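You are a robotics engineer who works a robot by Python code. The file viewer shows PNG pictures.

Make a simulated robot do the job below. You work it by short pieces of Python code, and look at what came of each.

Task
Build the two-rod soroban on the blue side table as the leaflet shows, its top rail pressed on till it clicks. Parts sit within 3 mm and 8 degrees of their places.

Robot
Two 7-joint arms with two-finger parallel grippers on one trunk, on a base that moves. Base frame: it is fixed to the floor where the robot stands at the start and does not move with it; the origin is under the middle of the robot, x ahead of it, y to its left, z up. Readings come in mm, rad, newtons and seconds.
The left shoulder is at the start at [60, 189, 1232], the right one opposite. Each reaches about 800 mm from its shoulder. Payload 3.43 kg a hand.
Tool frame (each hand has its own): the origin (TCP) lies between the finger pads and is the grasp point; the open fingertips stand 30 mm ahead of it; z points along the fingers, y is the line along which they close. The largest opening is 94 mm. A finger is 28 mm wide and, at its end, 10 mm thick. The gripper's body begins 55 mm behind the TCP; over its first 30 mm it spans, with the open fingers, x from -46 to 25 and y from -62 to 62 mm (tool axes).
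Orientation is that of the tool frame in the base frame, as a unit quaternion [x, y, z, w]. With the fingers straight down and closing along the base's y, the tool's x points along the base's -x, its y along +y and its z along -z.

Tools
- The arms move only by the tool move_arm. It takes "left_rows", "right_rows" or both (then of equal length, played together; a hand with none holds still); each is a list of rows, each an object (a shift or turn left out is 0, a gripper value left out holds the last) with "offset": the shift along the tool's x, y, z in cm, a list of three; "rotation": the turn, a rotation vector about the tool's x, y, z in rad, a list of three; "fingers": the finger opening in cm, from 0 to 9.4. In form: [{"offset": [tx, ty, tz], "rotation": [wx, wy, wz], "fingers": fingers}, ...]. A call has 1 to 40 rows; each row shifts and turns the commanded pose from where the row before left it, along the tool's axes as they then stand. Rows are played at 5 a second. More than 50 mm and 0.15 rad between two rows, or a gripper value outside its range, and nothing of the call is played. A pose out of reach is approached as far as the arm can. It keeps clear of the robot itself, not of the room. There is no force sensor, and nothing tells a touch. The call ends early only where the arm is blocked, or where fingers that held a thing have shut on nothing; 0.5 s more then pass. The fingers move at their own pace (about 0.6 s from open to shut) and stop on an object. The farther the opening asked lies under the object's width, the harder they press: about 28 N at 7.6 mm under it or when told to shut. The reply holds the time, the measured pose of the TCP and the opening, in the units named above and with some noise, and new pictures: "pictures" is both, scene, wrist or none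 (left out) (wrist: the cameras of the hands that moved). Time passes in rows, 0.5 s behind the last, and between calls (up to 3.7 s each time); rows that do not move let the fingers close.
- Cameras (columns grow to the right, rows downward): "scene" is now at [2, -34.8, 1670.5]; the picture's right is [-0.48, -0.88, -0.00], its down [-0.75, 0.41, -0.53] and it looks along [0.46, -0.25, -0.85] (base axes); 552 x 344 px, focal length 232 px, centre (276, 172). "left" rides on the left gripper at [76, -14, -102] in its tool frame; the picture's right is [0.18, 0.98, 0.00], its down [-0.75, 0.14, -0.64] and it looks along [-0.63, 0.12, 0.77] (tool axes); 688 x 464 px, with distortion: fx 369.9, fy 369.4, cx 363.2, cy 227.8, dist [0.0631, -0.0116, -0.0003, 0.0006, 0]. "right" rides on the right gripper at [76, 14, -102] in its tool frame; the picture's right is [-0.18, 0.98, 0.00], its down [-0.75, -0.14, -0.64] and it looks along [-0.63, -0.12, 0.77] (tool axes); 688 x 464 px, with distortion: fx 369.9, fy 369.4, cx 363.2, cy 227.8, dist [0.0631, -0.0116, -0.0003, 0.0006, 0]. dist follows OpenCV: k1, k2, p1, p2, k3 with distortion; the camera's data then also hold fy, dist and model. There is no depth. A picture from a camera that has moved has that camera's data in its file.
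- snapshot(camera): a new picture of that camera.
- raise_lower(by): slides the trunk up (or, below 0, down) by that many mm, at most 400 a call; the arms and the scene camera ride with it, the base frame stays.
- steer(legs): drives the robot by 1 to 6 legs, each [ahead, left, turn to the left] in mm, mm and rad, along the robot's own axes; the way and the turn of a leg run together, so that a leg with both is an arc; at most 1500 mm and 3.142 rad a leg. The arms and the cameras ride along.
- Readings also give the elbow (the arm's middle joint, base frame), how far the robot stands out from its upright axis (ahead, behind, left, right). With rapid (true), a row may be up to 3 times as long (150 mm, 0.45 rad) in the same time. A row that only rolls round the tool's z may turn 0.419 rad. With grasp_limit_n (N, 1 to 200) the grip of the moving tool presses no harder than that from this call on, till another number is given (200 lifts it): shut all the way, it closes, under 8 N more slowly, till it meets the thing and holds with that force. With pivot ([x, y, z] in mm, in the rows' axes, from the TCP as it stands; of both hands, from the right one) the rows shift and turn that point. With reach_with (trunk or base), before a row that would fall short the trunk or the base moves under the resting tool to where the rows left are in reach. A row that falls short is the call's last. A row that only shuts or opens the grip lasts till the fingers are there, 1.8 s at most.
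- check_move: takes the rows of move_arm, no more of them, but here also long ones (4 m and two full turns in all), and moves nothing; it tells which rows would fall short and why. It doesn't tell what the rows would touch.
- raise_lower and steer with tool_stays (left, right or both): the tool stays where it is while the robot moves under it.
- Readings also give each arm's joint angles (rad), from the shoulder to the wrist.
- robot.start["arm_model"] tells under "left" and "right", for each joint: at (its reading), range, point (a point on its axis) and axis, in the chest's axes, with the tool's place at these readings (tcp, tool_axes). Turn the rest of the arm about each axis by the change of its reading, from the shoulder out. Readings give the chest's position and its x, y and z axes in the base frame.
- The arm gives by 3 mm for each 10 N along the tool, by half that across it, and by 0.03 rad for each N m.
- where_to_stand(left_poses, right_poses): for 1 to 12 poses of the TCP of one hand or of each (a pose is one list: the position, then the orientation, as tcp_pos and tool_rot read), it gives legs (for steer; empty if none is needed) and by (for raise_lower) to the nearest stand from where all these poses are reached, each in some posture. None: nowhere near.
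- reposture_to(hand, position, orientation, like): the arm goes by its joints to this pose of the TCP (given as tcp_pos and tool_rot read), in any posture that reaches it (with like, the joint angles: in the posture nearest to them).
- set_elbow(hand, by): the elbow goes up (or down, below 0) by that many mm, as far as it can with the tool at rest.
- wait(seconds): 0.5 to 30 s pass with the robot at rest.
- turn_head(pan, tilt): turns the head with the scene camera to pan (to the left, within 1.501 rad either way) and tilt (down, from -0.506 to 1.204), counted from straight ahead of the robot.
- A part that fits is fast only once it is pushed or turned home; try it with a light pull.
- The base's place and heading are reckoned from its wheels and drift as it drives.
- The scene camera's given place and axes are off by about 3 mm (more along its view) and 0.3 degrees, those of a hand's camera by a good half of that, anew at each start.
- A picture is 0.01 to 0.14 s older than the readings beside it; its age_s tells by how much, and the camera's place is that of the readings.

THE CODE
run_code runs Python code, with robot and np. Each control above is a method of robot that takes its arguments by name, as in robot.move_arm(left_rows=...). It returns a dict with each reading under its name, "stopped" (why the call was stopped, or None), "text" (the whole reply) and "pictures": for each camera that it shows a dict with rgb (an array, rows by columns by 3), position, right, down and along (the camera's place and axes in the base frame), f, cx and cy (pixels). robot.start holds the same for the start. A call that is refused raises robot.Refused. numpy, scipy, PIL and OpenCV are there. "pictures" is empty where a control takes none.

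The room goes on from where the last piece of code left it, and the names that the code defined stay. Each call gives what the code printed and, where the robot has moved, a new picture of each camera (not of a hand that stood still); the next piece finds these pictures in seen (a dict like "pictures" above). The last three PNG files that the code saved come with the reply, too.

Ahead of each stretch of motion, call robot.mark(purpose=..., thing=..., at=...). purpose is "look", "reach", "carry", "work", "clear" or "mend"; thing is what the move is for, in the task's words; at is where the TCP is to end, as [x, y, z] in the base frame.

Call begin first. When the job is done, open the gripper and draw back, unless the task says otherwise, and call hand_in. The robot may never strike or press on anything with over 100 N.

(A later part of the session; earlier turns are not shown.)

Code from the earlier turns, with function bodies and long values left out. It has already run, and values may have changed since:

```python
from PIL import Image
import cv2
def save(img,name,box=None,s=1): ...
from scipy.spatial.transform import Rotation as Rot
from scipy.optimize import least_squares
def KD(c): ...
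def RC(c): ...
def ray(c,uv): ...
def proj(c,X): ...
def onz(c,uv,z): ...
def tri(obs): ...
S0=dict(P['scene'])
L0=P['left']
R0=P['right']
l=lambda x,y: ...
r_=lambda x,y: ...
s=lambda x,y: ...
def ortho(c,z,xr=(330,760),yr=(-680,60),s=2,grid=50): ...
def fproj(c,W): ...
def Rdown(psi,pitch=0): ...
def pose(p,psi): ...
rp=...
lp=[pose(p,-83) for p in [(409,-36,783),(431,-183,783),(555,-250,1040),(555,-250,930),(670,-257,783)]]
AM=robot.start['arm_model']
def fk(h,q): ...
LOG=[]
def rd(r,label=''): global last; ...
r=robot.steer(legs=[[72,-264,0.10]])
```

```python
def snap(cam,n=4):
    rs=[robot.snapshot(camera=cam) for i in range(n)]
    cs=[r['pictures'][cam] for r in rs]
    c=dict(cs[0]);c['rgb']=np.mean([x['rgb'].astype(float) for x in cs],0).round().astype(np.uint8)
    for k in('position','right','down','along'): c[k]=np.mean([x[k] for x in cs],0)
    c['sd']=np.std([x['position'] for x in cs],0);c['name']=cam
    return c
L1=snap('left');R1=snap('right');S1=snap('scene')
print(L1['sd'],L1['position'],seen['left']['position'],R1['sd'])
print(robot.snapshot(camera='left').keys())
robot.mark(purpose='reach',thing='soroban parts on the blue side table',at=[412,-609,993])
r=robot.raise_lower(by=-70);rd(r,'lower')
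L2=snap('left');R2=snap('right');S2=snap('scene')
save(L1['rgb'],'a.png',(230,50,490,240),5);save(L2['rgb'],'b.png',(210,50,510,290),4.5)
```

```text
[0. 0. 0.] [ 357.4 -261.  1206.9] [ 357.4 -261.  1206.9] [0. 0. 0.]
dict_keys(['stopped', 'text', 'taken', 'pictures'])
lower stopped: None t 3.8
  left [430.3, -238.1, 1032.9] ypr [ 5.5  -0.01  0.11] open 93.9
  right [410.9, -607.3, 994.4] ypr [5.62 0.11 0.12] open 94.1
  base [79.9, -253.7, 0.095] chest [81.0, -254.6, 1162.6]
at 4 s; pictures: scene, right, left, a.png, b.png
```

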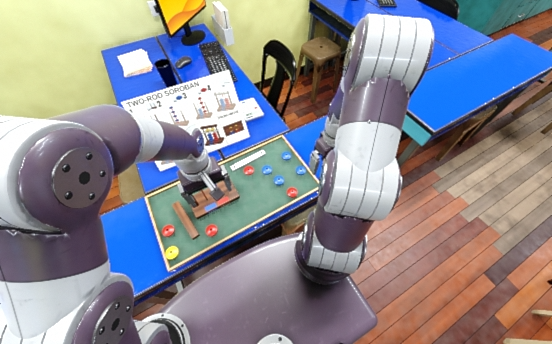

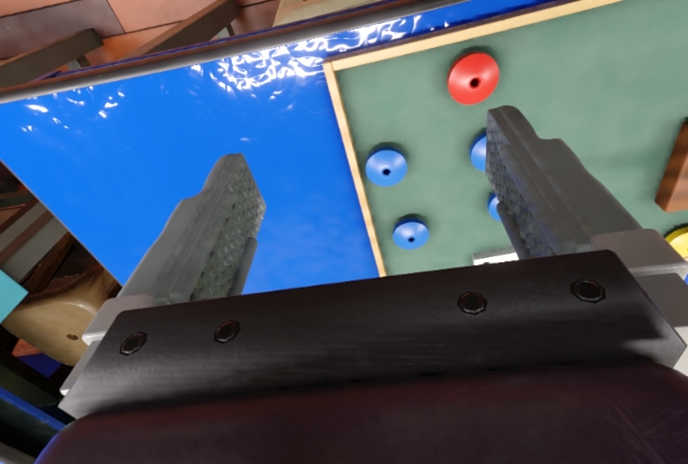

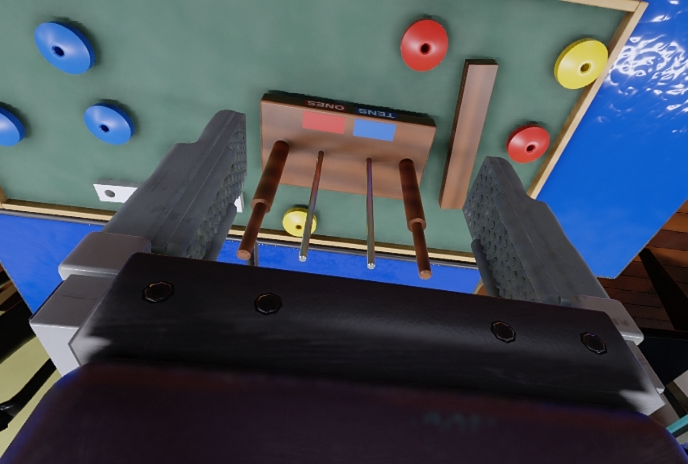

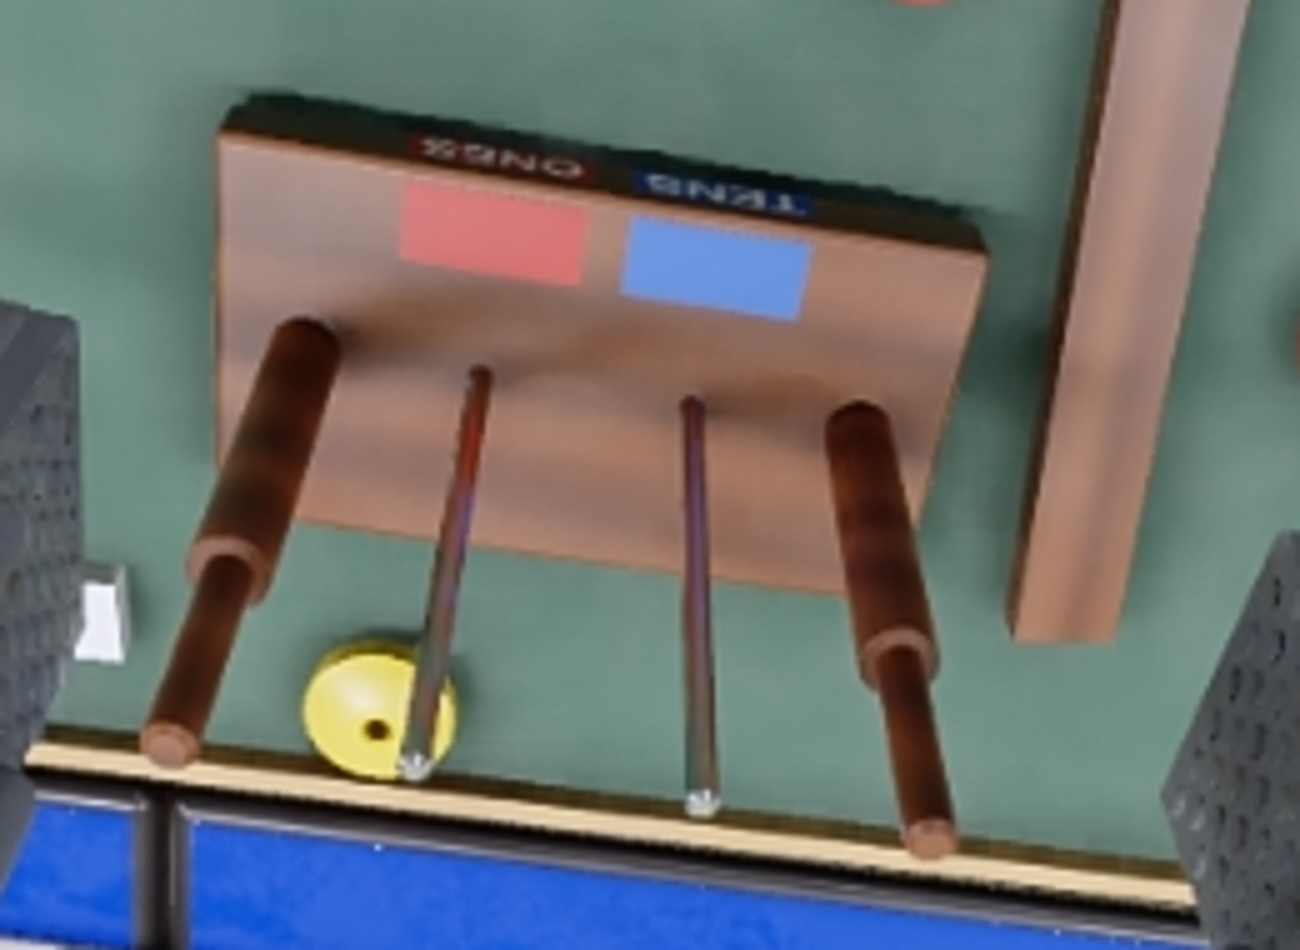

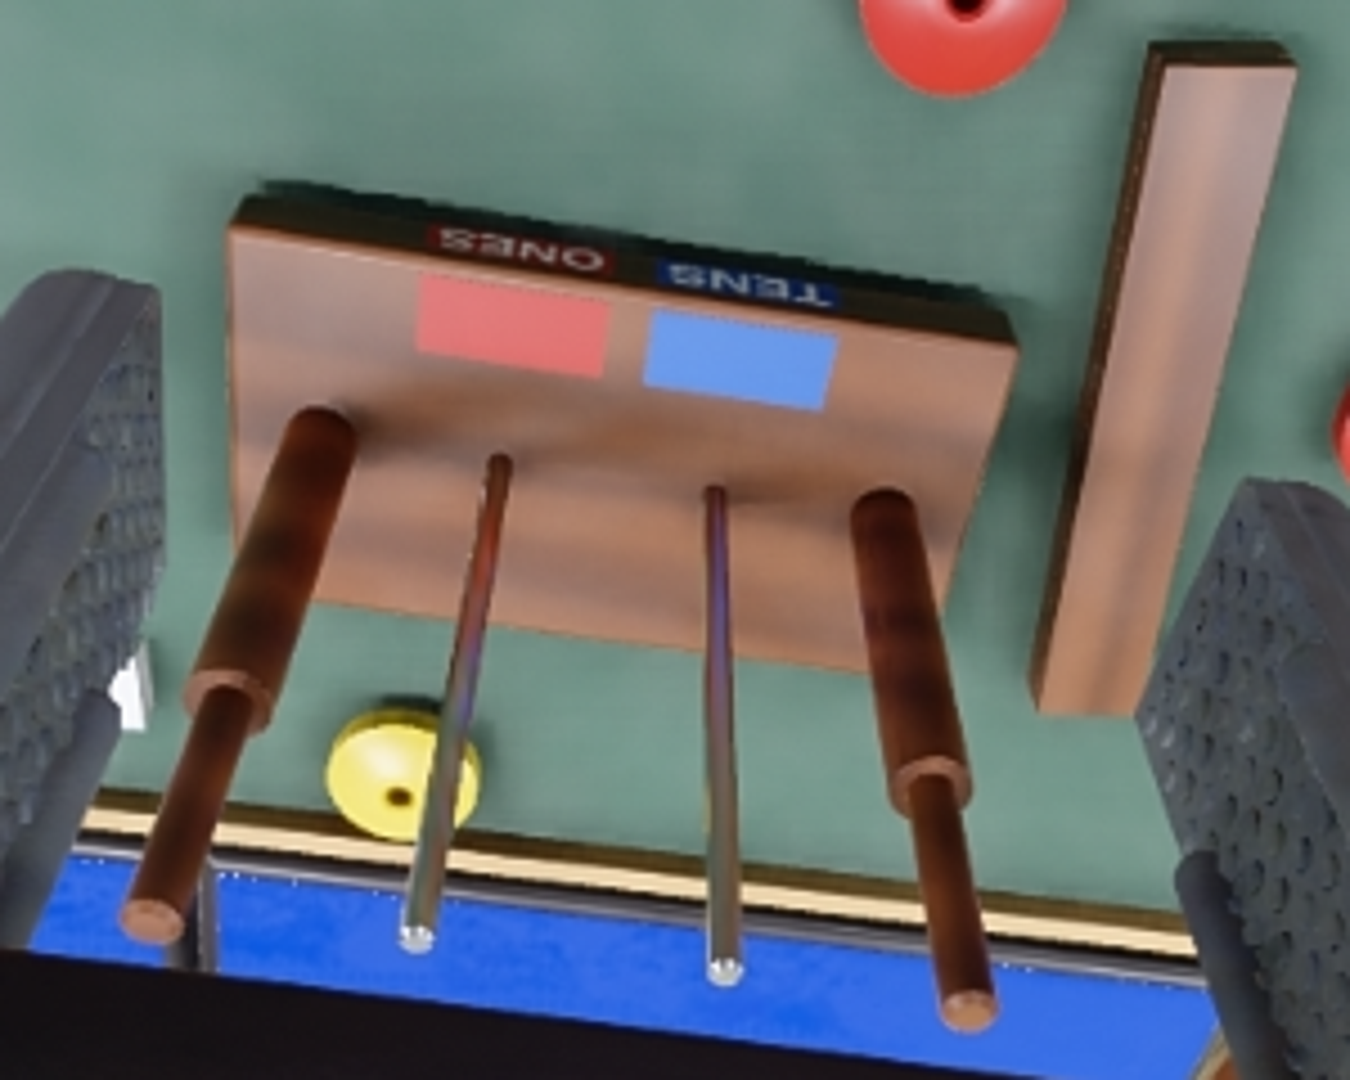

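```python
def hole(c,uv,r=6):
    # dark centroid near uv
    g=c['rgb'].astype(float).max(2);uv=np.array(uv,float)
    for it in range(4):
        yy,xx=np.mgrid[:g.shape[0],:g.shape[1]];m=(xx-uv[0])**2+(yy-uv[1])**2<r*r
        v=g[m];lo,hi=v.min(),np.percentile(v,75);w=np.clip((lo+.6*(hi-lo)-v),0,.35*(hi-lo))
        uv=np.array([(w*xx[m]).sum(),(w*yy[m]).sum()])/w.sum()
    return uv
CAM={'L1':L1,'L2':L2,'R1':R1,'R2':R2}
OBS={}
def add(n,k,uv): OBS.setdefault(n,{})[k]=np.array(uv,float)
for k,d in {'L1':dict(B1=(100,34),B2=(135,101),B3=(35,103),R2=(417,30),R1=(509,121),Y1=(557,48)),
 'L2':dict(B1=(58,51),B2=(104,127),R2=(426,49),R1=(530,148),Y1=(585,68)),
 'R1':dict(R4=(458,59),B4=(384,140),B3=(406,204),B1=(477,125),Y2=(653,211)),
 'R2':dict(R4=(474,83),B4=(386,172),B3=(411,239))}.items():
    for n,uv in d.items(): add(n,k,hole(CAM[k],uv,8))
a=lambda x,y:(230+x/5-.5,50+y/5-.5);b=lambda x,y:(210+x/4.5-.5,50+y/4.5-.5)
for n,p,q in [('Y2',(377,729),(399,796)),('pR',(170,745),(152,921)),('pL',(931,840),(969,1011)),('rO',(415,766),(417,936)),('rT',(703,802),(725,969)),('sR',(229,572),(229,704)),('sL',(899,661),(931,788)),
  ('cFR',(219,132),(229,226)),('cFL',(988,256),(1018,346)),('red1',(405,181),(421,275)),('red2',(590,209),(611,303)),('red3',(582,287),(604,379)),('red4',(398,260),(415,351)),('blu1',(632,215),(653,309)),('blu2',(811,243),(837,337)),('blu3',(798,321),(823,412)),('blu4',(621,293),(643,385)),('railFar1',(1016,641),(1040,712))]:
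    add(n,'L1',a(*p));add(n,'L2',b(*q))
PT={}
for n,o in OBS.items():
    if len(o)>1:
        X,e=tri([(CAM[k],uv) for k,uv in o.items()]);PT[n]=X;print(n,X,e)
save(np.hstack([R2['rgb'][40:260,350:520],L2['rgb'][0:220,0:150]]),'a.png',None,4.5)
```

```text
B1 [ 525.76 -491.44  772.65] [-0.11 -0.59  0.44 -0.58  0.08  1.42]
B2 [ 591.75 -463.99  775.91] [-0.1  -0.13  0.09  0.11]
B3 [ 627.35 -572.12  772.42] [ 0.19 -0.58  0.24  0.81 -0.22 -0.11]
R2 [ 430.03 -179.5   769.9 ] [ 0.18 -0.06 -0.15  0.05]
R1 [491.72 -32.18 770.59] [ 0.19 -0.12 -0.17  0.11]
Y1 [405.95 -32.77 774.22] [ 0.08 -0.1  -0.07  0.09]
R4 [ 447.92 -520.67  784.63] [ 0.12 -0.07 -0.1   0.06]
B4 [ 526.64 -596.73  782.76] [ 0.17 -0.01 -0.15  0.01]
Y2 [ 664.85 -254.87  780.93] [-0.09 -2.61 -0.3   0.94 -0.37  1.65]
pR [ 560.7  -290.74  942.18] [ 0.18  0.07 -0.15 -0.06]
pL [ 543.57 -155.86  942.69] [ 0.24 -0.03 -0.2   0.03]
rO [ 556.13 -248.97  938.46] [ 0.17  0.04 -0.15 -0.03]
rT [ 550.31 -197.03  937.6 ] [ 0.17  0.   -0.14 -0.  ]
sR [ 560.19 -290.8   883.86] [ 0.18  0.07 -0.15 -0.06]
sL [ 543.87 -155.43  882.31] [ 0.26 -0.03 -0.22  0.03]
cFR [ 517.21 -317.39  774.54] [-0.06 -0.03  0.05  0.03]
cFL [ 497.38 -138.48  767.49] [ 0.19 -0.05 -0.17  0.04]
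red1 [ 515.48 -275.43  775.89] [ 0.01  0.   -0.01 -0.  ]
red2 [ 509.41 -233.41  776.9 ] [ 0.07  0.01 -0.06 -0.01]
red3 [ 527.16 -230.62  777.71] [ 0.17  0.02 -0.15 -0.02]
red4 [ 534.72 -273.73  773.47] [-0. -0.  0.  0.]
blu1 [ 507.84 -223.95  777.55] [-0.04 -0.    0.03  0.  ]
blu2 [ 502.06 -182.4   779.06] [ 0.08 -0.01 -0.07  0.01]
blu3 [ 520.96 -179.06  777.68] [ 0.05 -0.   -0.05  0.  ]
blu4 [ 525.7  -221.57  778.5 ] [ 0.09  0.01 -0.08 -0.01]
railFar1 [596.87 -88.04 763.96] [ 0.13 -0.03 -0.12  0.03]
at 4 s; pictures: a.png
```

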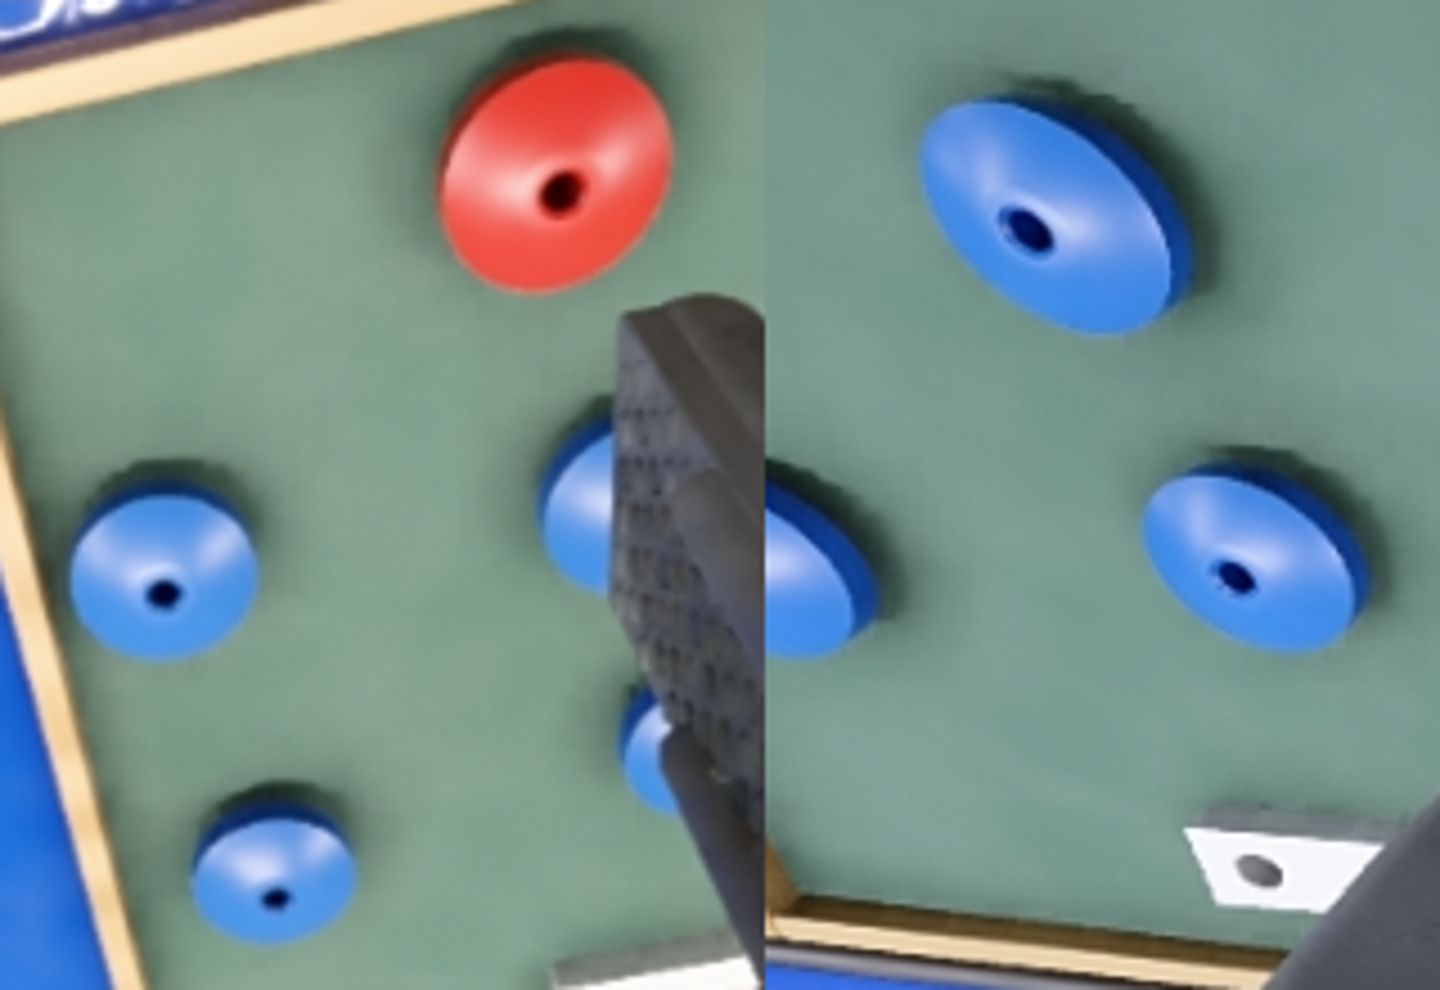

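```python
from scipy.spatial.transform import Slerp
def cur(h): return np.array(last[h+'_tcp_pos'],float),Rot.from_quat(last[h+'_tool_rot'])
def path(p0,R0,wps,R1,step=40,rstep=.125,rot=(0,1),blend=40,n=None):
    pts=[np.array(p0,float)]+[np.array(w,float) for w in wps];D=[pts[0]]
    for i in range(1,len(pts)-1):
        a,b,c=pts[i-1:i+2];la,lc=np.linalg.norm(b-a),np.linalg.norm(c-b)
        bl=blend[i-1] if np.ndim(blend) else blend
        A=b+(a-b)/la*min(bl,la*(.5 if i>1 else .9));C=b+(c-b)/lc*min(bl,lc*(.5 if i<len(pts)-2 else .9))
        D+=[(1-t)**2*A+2*t*(1-t)*b+t*t*C for t in np.linspace(0,1,12)]
    D=np.array(D+[pts[-1]]);s=np.r_[0,np.cumsum(np.linalg.norm(np.diff(D,axis=0),axis=1)+1e-9)];L=s[-1]
    sl=Slerp([0,1],Rot.concatenate([R0,R1]))
    for N in ([n] if n else range(1,41)):
        v=np.ones(N)
        if N>=3: v[0]=.6;v[-1]=.4
        if N>=6: v[0]=.4;v[1]=.8;v[-2]=.7;v[-1]=.3
        u=np.r_[0,np.cumsum(v)/v.sum()]
        w=np.clip((u-rot[0])/(rot[1]-rot[0]),0,1)
        if np.diff(u).max()*L<=step and np.diff(w).max()*(R0.inv()*R1).magnitude()<=rstep: break
    return [(np.array([np.interp(a*L,s,D[:,k]) for k in range(3)]),sl(b)) for a,b in zip(u[1:],w[1:])]
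def torows(p0,R0,ps,fingers=None,fat=0):
    rows=[];p,R=p0,R0
    for i,(q,S) in enumerate(ps):
        row={'offset':(R.inv().apply(q-p)/10).tolist(),'rotation':(R.inv()*S).as_rotvec().tolist()}
        if fingers is not None and i>=fat: row['fingers']=fingers/10
        rows.append(row);p,R=q,S
    return rows
def plan(h,wps,R1,fingers=None,fat=0,**kw):
    p0,R0=cur(h)
    return torows(p0,R0,path(p0,R0,wps,R1 if R1 is not None else R0,**kw),fingers,fat)
rr=plan('right',[(500,-598,950),(533,-594,870)],Rdown(97),fingers=64)
lr=plan('left',[(440,-100,1055),(490,40,1050)],Rdown(-45,38),n=len(rr))
print(len(rr),robot.check_move(left_rows=lr,right_rows=rr)['text'])
```

```text
15 every row is in reach
at 4 s; pictures: scene
```

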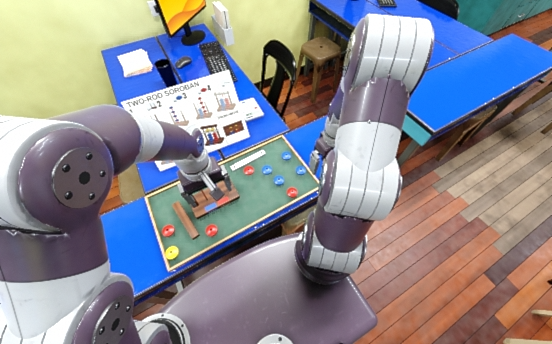

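```python
robot.mark(purpose='reach',thing='first blue bead',at=[533,-594,870])
r=robot.move_arm(left_rows=lr,right_rows=rr);rd(r,'hoverB4')
def grab(key,h):
    c=snap(h);c['tcp']=cur(h) if h!='scene' else None;CAM[key]=c;return c
for k,i in(('1',0),('2',1)):
    for h in('left','right'):
        q=LOG[i][1];CAM[h[0].upper()+k]['tcp']=(np.array(q[h+'_tcp_pos']),Rot.from_quat(q[h+'_tool_rot']))
L3=grab('L3','left');R3=grab('R3','right');S3=snap('scene')
save(L3['rgb'][:290,150:560][::-1,::-1],'a.png',None,3.6)
save(S3['rgb'],'b.png',(110,60,270,190),8)
```

```text
hoverB4 stopped: None t 7.8
  left [488.4, 39.8, 1052.5] ypr [-44.84 -37.93  -0.14] open 93.9
  right [530.8, -593.6, 872.0] ypr [96.97  0.16  0.01] open 64.0
  base [79.9, -253.7, 0.095] chest [80.5, -254.3, 1162.6]
at 8 s; pictures: scene, right, left, a.png, b.png
```

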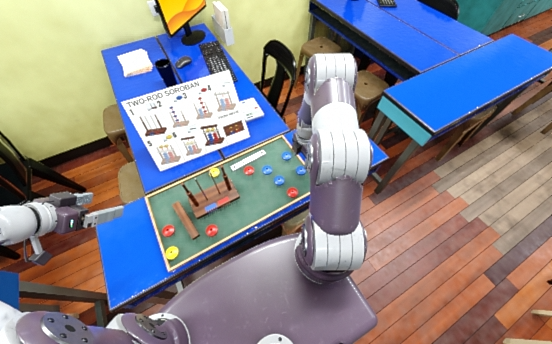

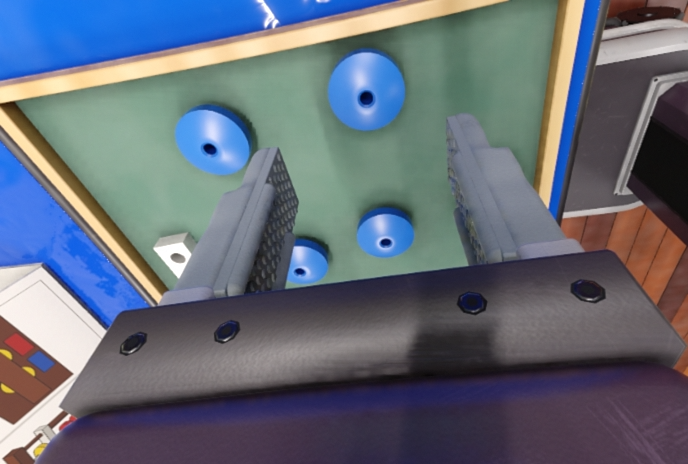

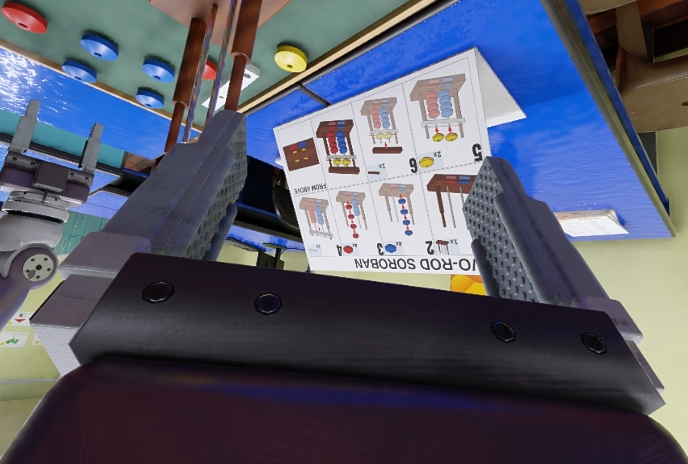

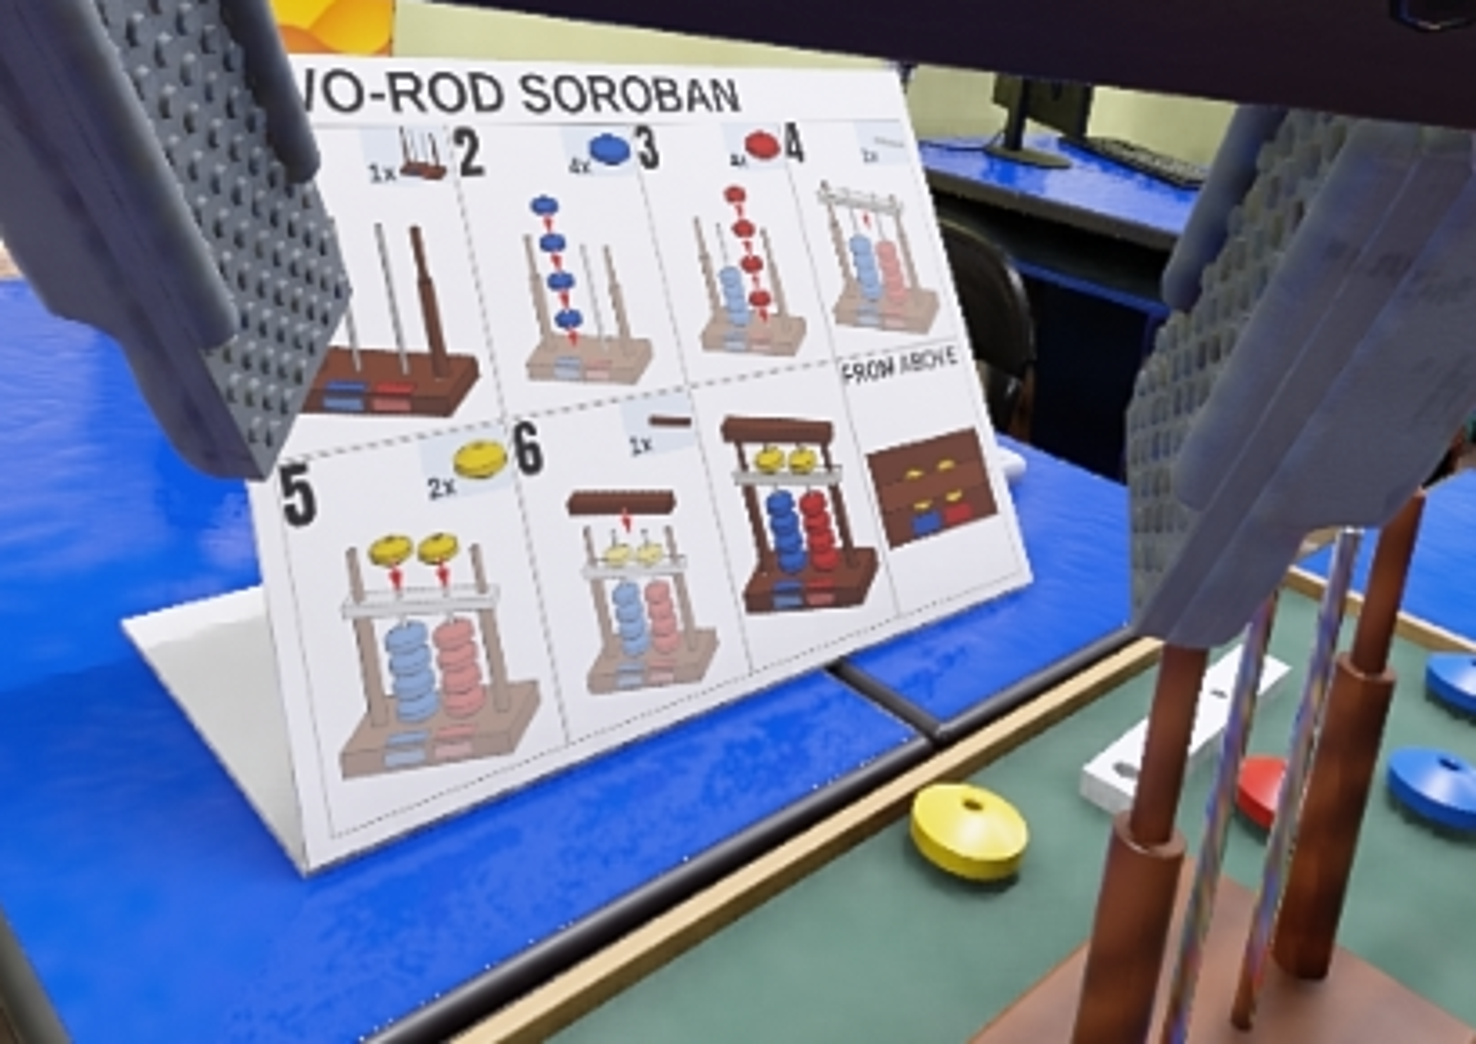

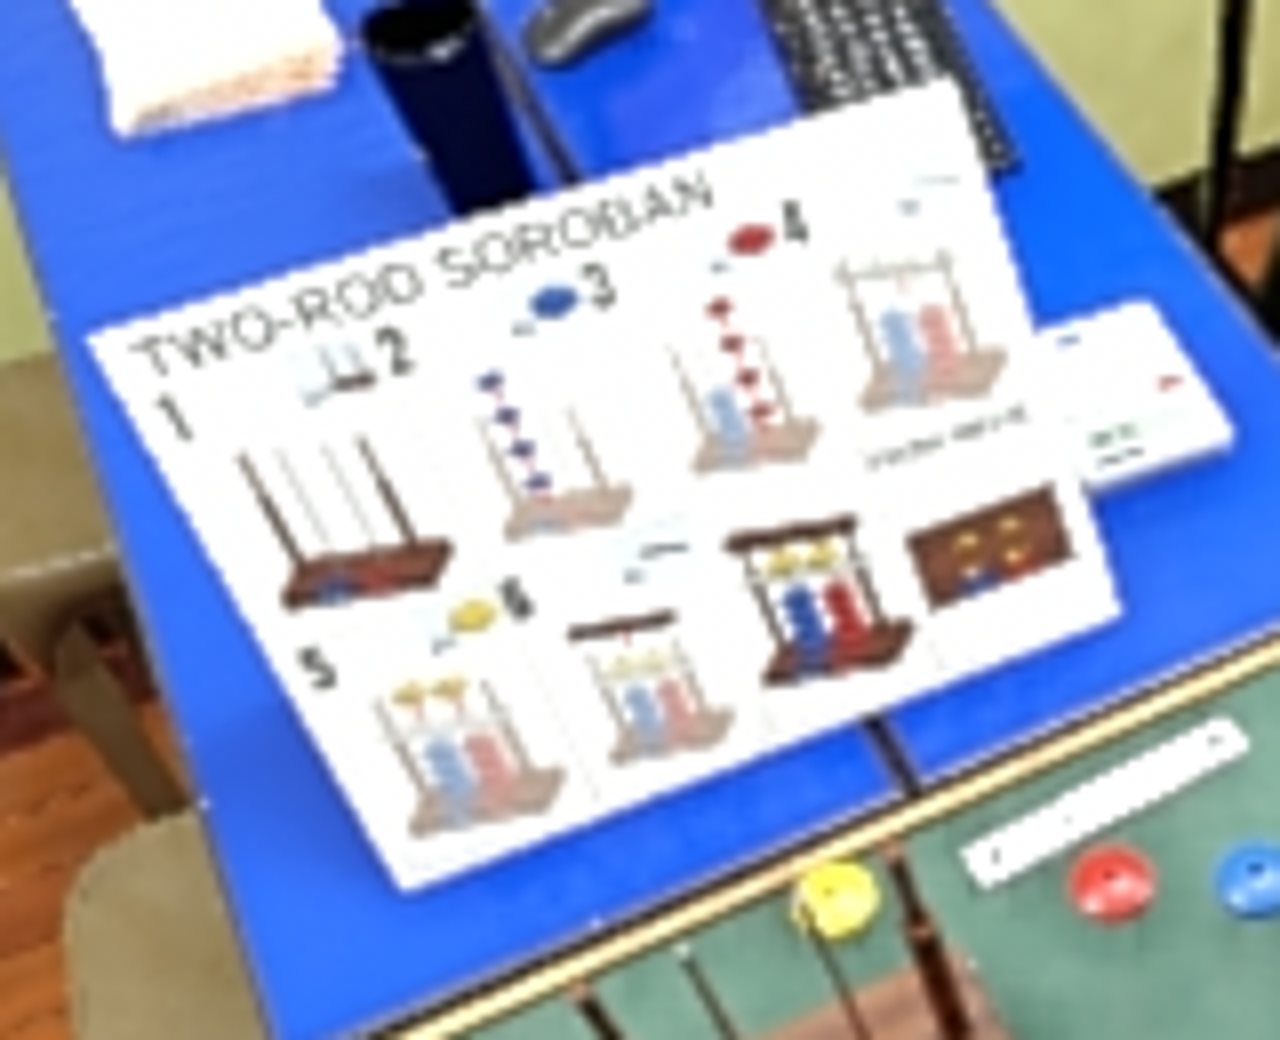

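```python
def zoom(c,box,s,name,marks=(),lines=(),tick=10):
    im=cv2.resize(c['rgb'][box[1]:box[3],box[0]:box[2]],None,fx=s,fy=s,interpolation=cv2.INTER_CUBIC)
    T=lambda uv:(np.array(uv)-box[:2]+.5)*s-.5
    for uv in marks: cv2.drawMarker(im,tuple(np.round(T(uv)).astype(int).tolist()),(0,255,0),cv2.MARKER_CROSS,9,1)
    for ln in lines: cv2.polylines(im,[np.round(T(ln)*16).astype(np.int32)],False,(0,255,255),1,cv2.LINE_AA,4)
    if name: Image.fromarray(im).save(name)
    return im
def Z(box,s): return lambda x,y:np.array([box[0]+(x+.5)/s-.5,box[1]+(y+.5)/s-.5])
zoom(R3,(140,30,440,300),4,'a.png');zoom(L3,(0,0,330,170),4.5,'b.png')
```

```text
at 8 s; pictures: a.png, b.png
```

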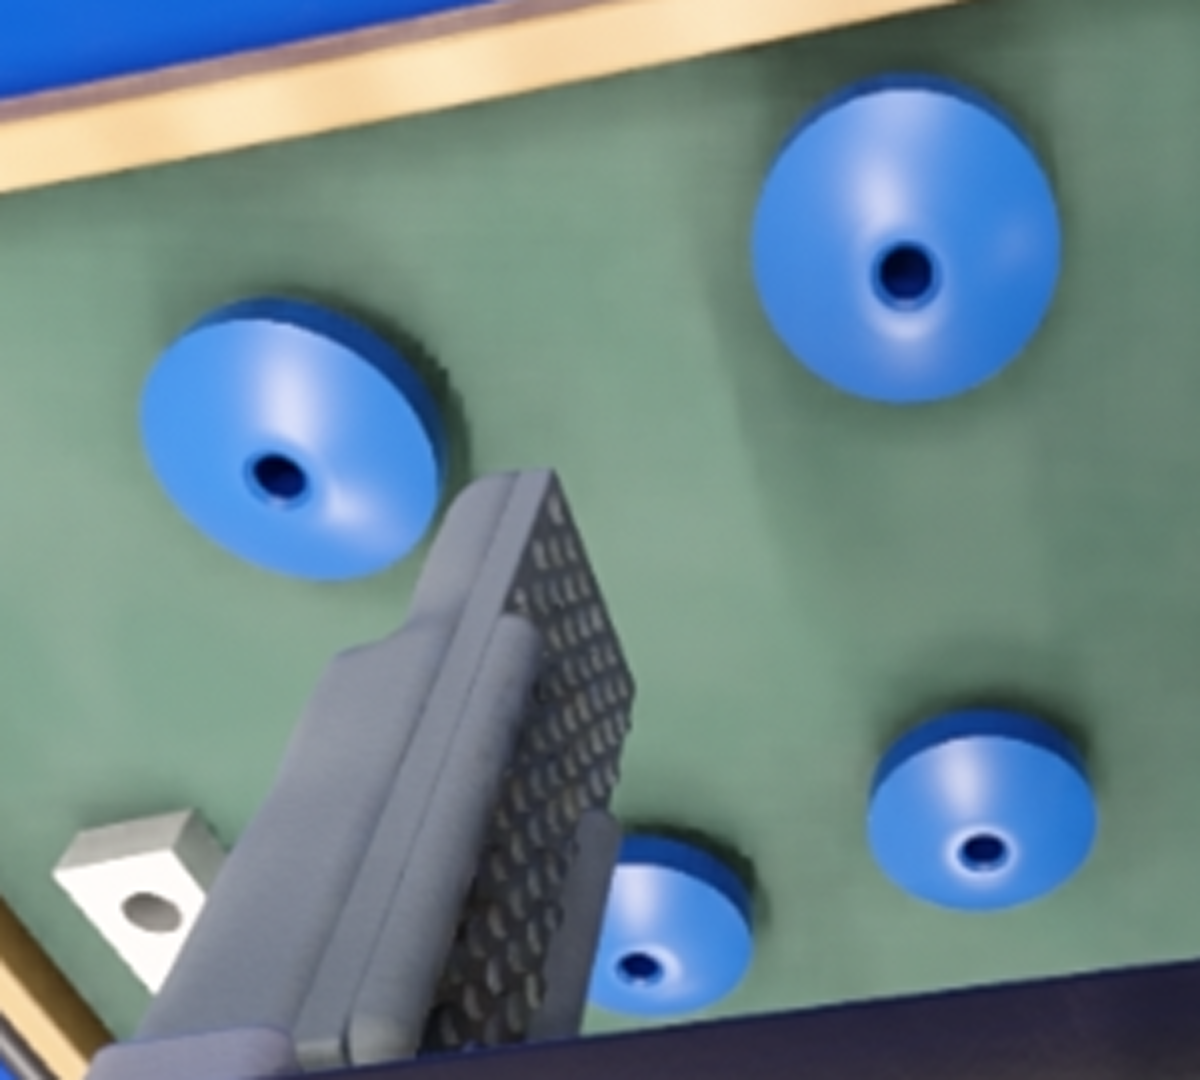

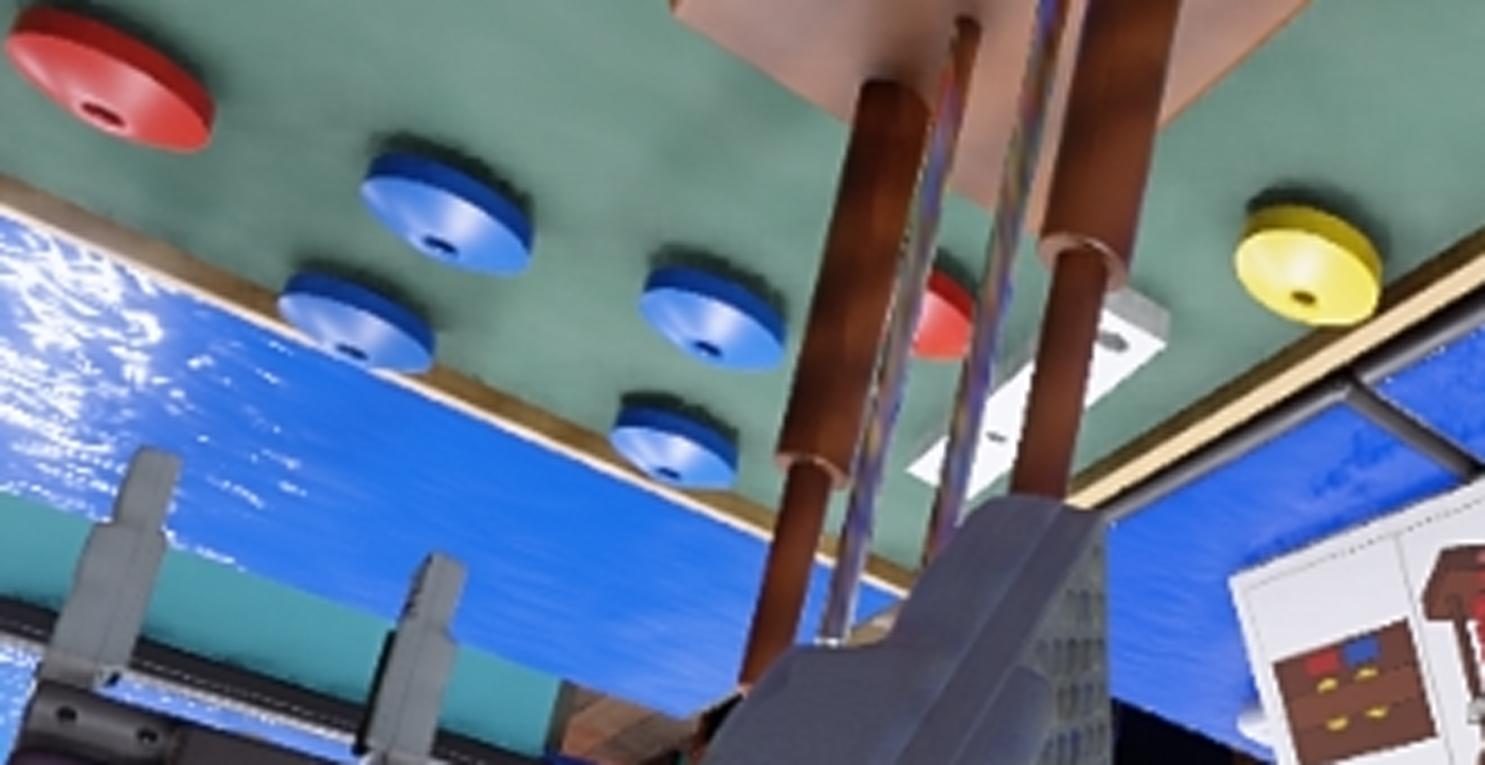

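```python
from scipy.ndimage import map_coordinates,gaussian_filter1d
MOUNT={'left':np.zeros(6),'right':np.zeros(6)};DP={}
def cc(c,m=None,dp=None):
    if m is None: m=MOUNT[c['name']]
    R=RC(c) if 'R' not in c else c['R'];d=dict(c)
    Rn=Rot.from_rotvec(m[3:]).as_matrix().T@R;p=c['position']+R.T@m[:3]
    if dp is not None:
        p=p+dp[:3];Rn=Rn@Rot.from_rotvec(dp[3:]).as_matrix().T
    d['position']=p;d['right'],d['down'],d['along']=Rn;return d
def score(rgb,col):
    f=rgb.astype(float);R,G,B=f[...,0],f[...,1],f[...,2]
    return {'B':B-.6*G-.4*R,'R':R-.7*G-.3*B,'Y':.7*R+.3*G-B}[col]
BD=dict(R=21.5,hr=8,ht=7,z=767.)  # z: upper rim edge
def circ(ctr,r,ax=(0,0,1),n=72):
    ax=np.array(ax,float)/np.linalg.norm(ax);u=np.cross(ax,[0,1,0] if abs(ax[1])<.9 else [1,0,0]);u/=np.linalg.norm(u);v=np.cross(ax,u);t=np.linspace(0,2*np.pi,n+1)[:,None]
    return np.array(ctr)+r*(np.cos(t)*u+np.sin(t)*v)
def edges(c,ctr,col,w=6,felt=True,n=60):
    ctr=np.array(ctr,float)
    uv=np.vstack([fproj(c,circ(ctr,BD['R'],n=180)),fproj(c,circ(ctr-[0,0,BD['hr']],BD['R'],n=180))])
    H=cv2.convexHull(uv.astype(np.float32))[:,0].astype(float);H=np.vstack([H,H[:1]]);s=np.r_[0,np.cumsum(np.linalg.norm(np.diff(H,axis=0),axis=1))]
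    t=np.linspace(0,s[-1],n,endpoint=False);Q=np.c_[np.interp(t,s,H[:,0]),np.interp(t,s,H[:,1])]
    T=np.roll(Q,-1,0)-np.roll(Q,1,0);N=np.c_[T[:,1],-T[:,0]];N/=np.linalg.norm(N,axis=1)[:,None];N*=np.sign(((Q-Q.mean(0))*N).sum(1))[:,None]
    S=score(c['rgb'],col);out=[];k=np.arange(-w-3,w+3.01,.25)
    for q,nn in zip(Q,N):
        pp=q+k[:,None]*nn
        if pp.min()<1 or pp[:,0].max()>686 or pp[:,1].max()>462: continue
        v=map_coordinates(S,[pp[:,1],pp[:,0]],order=1);g=-gaussian_filter1d(v,3,order=1);i=12+np.argmax(g[12:-12])
        if v[i-10]-v[i+10]<30 or v[i+10]>28: continue
        if felt:
            o=c['rgb'][int(round(pp[i+12,1])),int(round(pp[i+12,0]))].astype(int)
            if not(o[1]>o[0]+2 and o[1]>o[2]+1): continue
        out.append(q+nn*k[i])
    return np.array(out).reshape(-1,2)
def silres(c,uv,ctr,R,hr):
    d=ray(c,uv);o=c['position'];zs=ctr[2]-np.linspace(0,hr,7)
    t=(zs[None]-o[2])/d[:,2:3];dist=np.hypot(o[0]+t*d[:,:1]-ctr[0],o[1]+t*d[:,1:2]-ctr[1]).min(1)-R
    return dist*370/t[:,0]*np.sqrt(np.abs(d[:,2]))
BP={n:PT[n][:2].copy() for n in['B1','B2','B3','B4','R1','R2','R4','Y1','Y2']};BP['B4']=np.array([532,-595.]);BP['R4']=np.array([451,-519.]);BP['Y2']=np.array([669,-255.])
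z=Z((140,30),4)
for n,p in dict(B4=(905,276),B3=(278,479),B1=(983,852),B2=(638,968)).items(): add(n,'R3',z(*p))
z=Z((0,0),4.5)
for n,p in dict(B4=(351,351),B3=(669,472),B1=(440,247),B2=(707,348),R4=(104,114),Y2=(1303,297),sR=(811,471),sL=(1083,262),cFR=(676,15)).items(): add(n,'L3',z(*p))
SIL={}
def addsil(k,names):
    c=cc(CAM[k])
    for n in names:
        ctr=np.r_[BP[n],BD['z']];uv=fproj(c,ctr)
        if not(0<uv[0]<688 and 0<uv[1]<330): continue
        e=edges(c,ctr,n[0])
        if len(e)>=25: SIL[n,k]=e
for k in CAM: addsil(k,BP)
print({k:len(v) for k,v in SIL.items()})
def BA(verbose=True,sp=.35,sr=.0008):
    ks=[k for k in CAM if any(k in o for o in OBS.values()) or any(kk==k for _,kk in SIL)];bn=list(BP);pn=[n for n,o in OBS.items() if n not in BP and len(o)>1]
    for n in pn:
        if n not in PT: PT[n]=tri([(CAM[k],uv) for k,uv in OBS[n].items()])[0]
    x0=np.r_[MOUNT['left'],MOUNT['right'],BD['R'],BD['hr'],BD['ht'],BD['z'],np.ravel([DP.get(k,np.zeros(6)) for k in ks]),np.ravel([BP[n] for n in bn]),np.ravel([PT[n] for n in pn])]
    def un(x):
        i=16+6*len(ks);j=i+2*len(bn)
        return {'left':x[:6],'right':x[6:12]},x[12:16],dict(zip(ks,x[16:i].reshape(-1,6))),dict(zip(bn,x[i:j].reshape(-1,2))),dict(zip(pn,x[j:].reshape(-1,3)))
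    def f(x,rep=False):
        M,(R,hr,ht,z),dp,bp,pt=un(x);C={k:cc(CAM[k],M[CAM[k]['name']],dp[k]) for k in ks}
        res=[M[h]/np.r_[1.5,1.5,2,[.003]*3] for h in M]+[dp[k]/np.r_[[sp]*3,[sr]*3]/(3 if k in('L1','R1') else 1) for k in ks]
        for (n,k),e in SIL.items():
            q=silres(C[k],e,np.r_[bp[n],z],R,hr);res.append(np.sign(q)*np.sqrt(np.log1p(q*q/.36))*.6/.9)
            if rep and np.sqrt((q*q).mean())>.55: print('sil',n,k,np.sqrt((q*q).mean()).round(2))
        for n,o in OBS.items():
            if n in bp or n in pt:
                X=np.r_[bp[n],z+ht] if n in bp else pt[n]
                for k,uv in o.items():
                    q=fproj(C[k],X)-uv;res.append(q/(1 if n in bp else .35))
                    if rep and abs(q).max()>.7: print('pt',n,k,q)
        return np.concatenate(res)
    s=least_squares(f,x0,x_scale='jac',max_nfev=15);M,b,dp,bp,pt=un(s.x)
    sd=un(np.sqrt(np.diag(np.linalg.pinv(s.jac.T@s.jac,rcond=1e-14))))
    MOUNT.update(M);DP.update(dp);BP.update(bp);PT.update(pt);BD.update(zip(('R','hr','ht','z'),b))
    if verbose:
        f(s.x,True)
        for h in M: print(h,M[h][:3],M[h][3:]*1e3,'sd',sd[0][h][:3],sd[0][h][3:]*1e3)
        print(b,sd[1])
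        for k in ks: print(k,dp[k][:3],dp[k][3:]*1e3)
        for n in bn: print(n,bp[n],sd[3][n])
        for n in pn: print(n,pt[n],sd[4][n])
BA()
```

```text
{('B1', 'L1'): 48, ('B2', 'L1'): 52, ('B3', 'L1'): 55, ('R1', 'L1'): 60, ('R2', 'L1'): 48, ('Y1', 'L1'): 41, ('Y2', 'L1'): 40, ('B1', 'L2'): 53, ('B2', 'L2'): 55, ('R1', 'L2'): 57, ('R2', 'L2'): 60, ('Y1', 'L2'): 40, ('Y2', 'L2'): 37, ('B1', 'R1'): 36, ('B2', 'R1'): 26, ('B3', 'R1'): 60, ('B4', 'R1'): 58, ('R4', 'R1'): 59, ('Y2', 'R1'): 33, ('B1', 'R2'): 26, ('B3', 'R2'): 60, ('B4', 'R2'): 57, ('R4', 'R2'): 51, ('B1', 'L3'): 58, ('B2', 'L3'): 58, ('B3', 'L3'): 35, ('B4', 'L3'): 33, ('R4', 'L3'): 30, ('Y2', 'L3'): 48, ('B1', 'R3'): 60, ('B2', 'R3'): 30, ('B3', 'R3'): 54, ('B4', 'R3'): 60}
sil Y2 L1 1.3
sil Y2 L2 1.18
pt Y2 R1 [-4.42 -4.72]
pt Y2 L2 [0.17 0.72]
left [-1.56 -0.16 -1.1 ] [ 1.57 -2.99  2.12] sd [0.97 1.   1.13] [1.55 1.57 1.3 ]
right [-0.33 -0.04 -0.24] [-0.52 -0.62  1.07] sd [0.65 0.85 0.97] [1.64 1.9  1.83]
[ 20.79   8.53   6.13 771.49] [0.07 0.2  0.32 0.95]
L1 [-0.05  0.52 -0.14] [-0.89  0.38  0.23]
L2 [ 0.   -0.03 -0.05] [ 0.24 -0.07 -0.17]
R1 [0.02 0.44 0.42] [ 0.46 -0.53 -0.72]
R2 [0.05 0.02 0.02] [ 0.06 -0.09 -0.08]
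L3 [-0.13 -0.04  0.06] [ 0.02  0.17 -0.22]
R3 [ 0.08 -0.05 -0.06] [-0.11 -0.1   0.07]
B1 [ 522.95 -492.47] [0.41 0.45]
B2 [ 589.72 -466.88] [0.48 0.5 ]
B3 [ 623.6 -572.8] [0.54 0.53]
B4 [ 530.53 -596.92] [0.44 0.49]
R1 [489.45 -38.24] [0.87 1.29]
R2 [ 428.27 -182.94] [0.71 0.92]
R4 [ 450.97 -518.64] [0.41 0.45]
Y1 [405.57 -36.5 ] [0.95 1.27]
Y2 [ 665.51 -257.74] [0.69 0.85]
pR [ 558.51 -293.16  944.1 ] [2.   0.82 2.29]
pL [ 542.02 -159.1   944.37] [1.94 1.42 2.34]
rO [ 554.06 -251.66  940.42] [2.07 0.84 2.43]
rT [ 548.48 -200.05  939.47] [2.05 1.12 2.46]
sR [ 558.08 -293.34  885.73] [0.52 0.75 1.  ]
sL [ 541.79 -158.98  884.92] [0.57 1.01 0.92]
cFR [ 515.41 -319.77  777.96] [0.52 0.71 1.03]
cFL [ 494.94 -142.8   773.21] [2.73 2.48 7.51]
red1 [ 512.43 -277.94  781.42] [3.04 0.83 7.43]
red2 [ 506.42 -236.47  782.79] [3.   0.98 7.56]
red3 [ 524.08 -233.76  783.21] [3.18 1.   7.2 ]
red4 [ 531.57 -276.35  778.67] [3.27 0.82 7.2 ]
blu1 [ 504.91 -227.14  783.4 ] [2.97 1.1  7.54]
blu2 [ 499.37 -186.14  784.78] [2.82 1.73 7.36]
blu3 [ 518.15 -182.86  783.09] [3.05 1.74 7.11]
blu4 [ 522.67 -224.82  783.98] [3.15 1.11 7.18]
railFar1 [593.71 -93.07 768.72] [4.04 3.06 6.72]
at 8 s; pictures: none, as the robot has not moved
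```

```python
del OBS['Y2']['R1'];del SIL['Y2','L1'];del SIL['Y2','L2']
def go(h,wps,R1=None,label='',extra=(),**kw):
    rows=plan(h,wps,R1,**kw)+list(extra)
    r=robot.move_arm(**{h+'_rows':rows});rd(r,label);print('  rows',len(rows),'err',cur(h)[0]-wps[-1]);return r
g=[*BP['B4'],790.5]
robot.mark(purpose='reach',thing='first blue bead',at=list(map(float,g)))
go('right',[g],Rdown(97),'atB4',step=28)
R4=grab('R4','right');L4=grab('L4','left')
c=cc(R4);ctr=np.r_[BP['B4'],BD['z']]
zoom(R4,(230,70,530,290),4,'a.png',[fproj(c,ctr+[0,0,BD['ht']])],[fproj(c,circ(ctr,BD['R']))]);zoom(L4,(0,20,160,140),7,'b.png')
```

```text
atB4 stopped: None t 8.9
  left [488.7, 39.8, 1052.8] ypr [-44.84 -37.93  -0.14] open 93.9
  right [533.2, -598.3, 788.3] ypr [96.81  0.08  0.09] open 64.0
  base [79.9, -253.7, 0.095] chest [80.7, -254.3, 1162.6]
  rows 4 err [ 2.67 -1.38 -2.2 ]
at 9 s; pictures: scene, right, a.png, b.png
```

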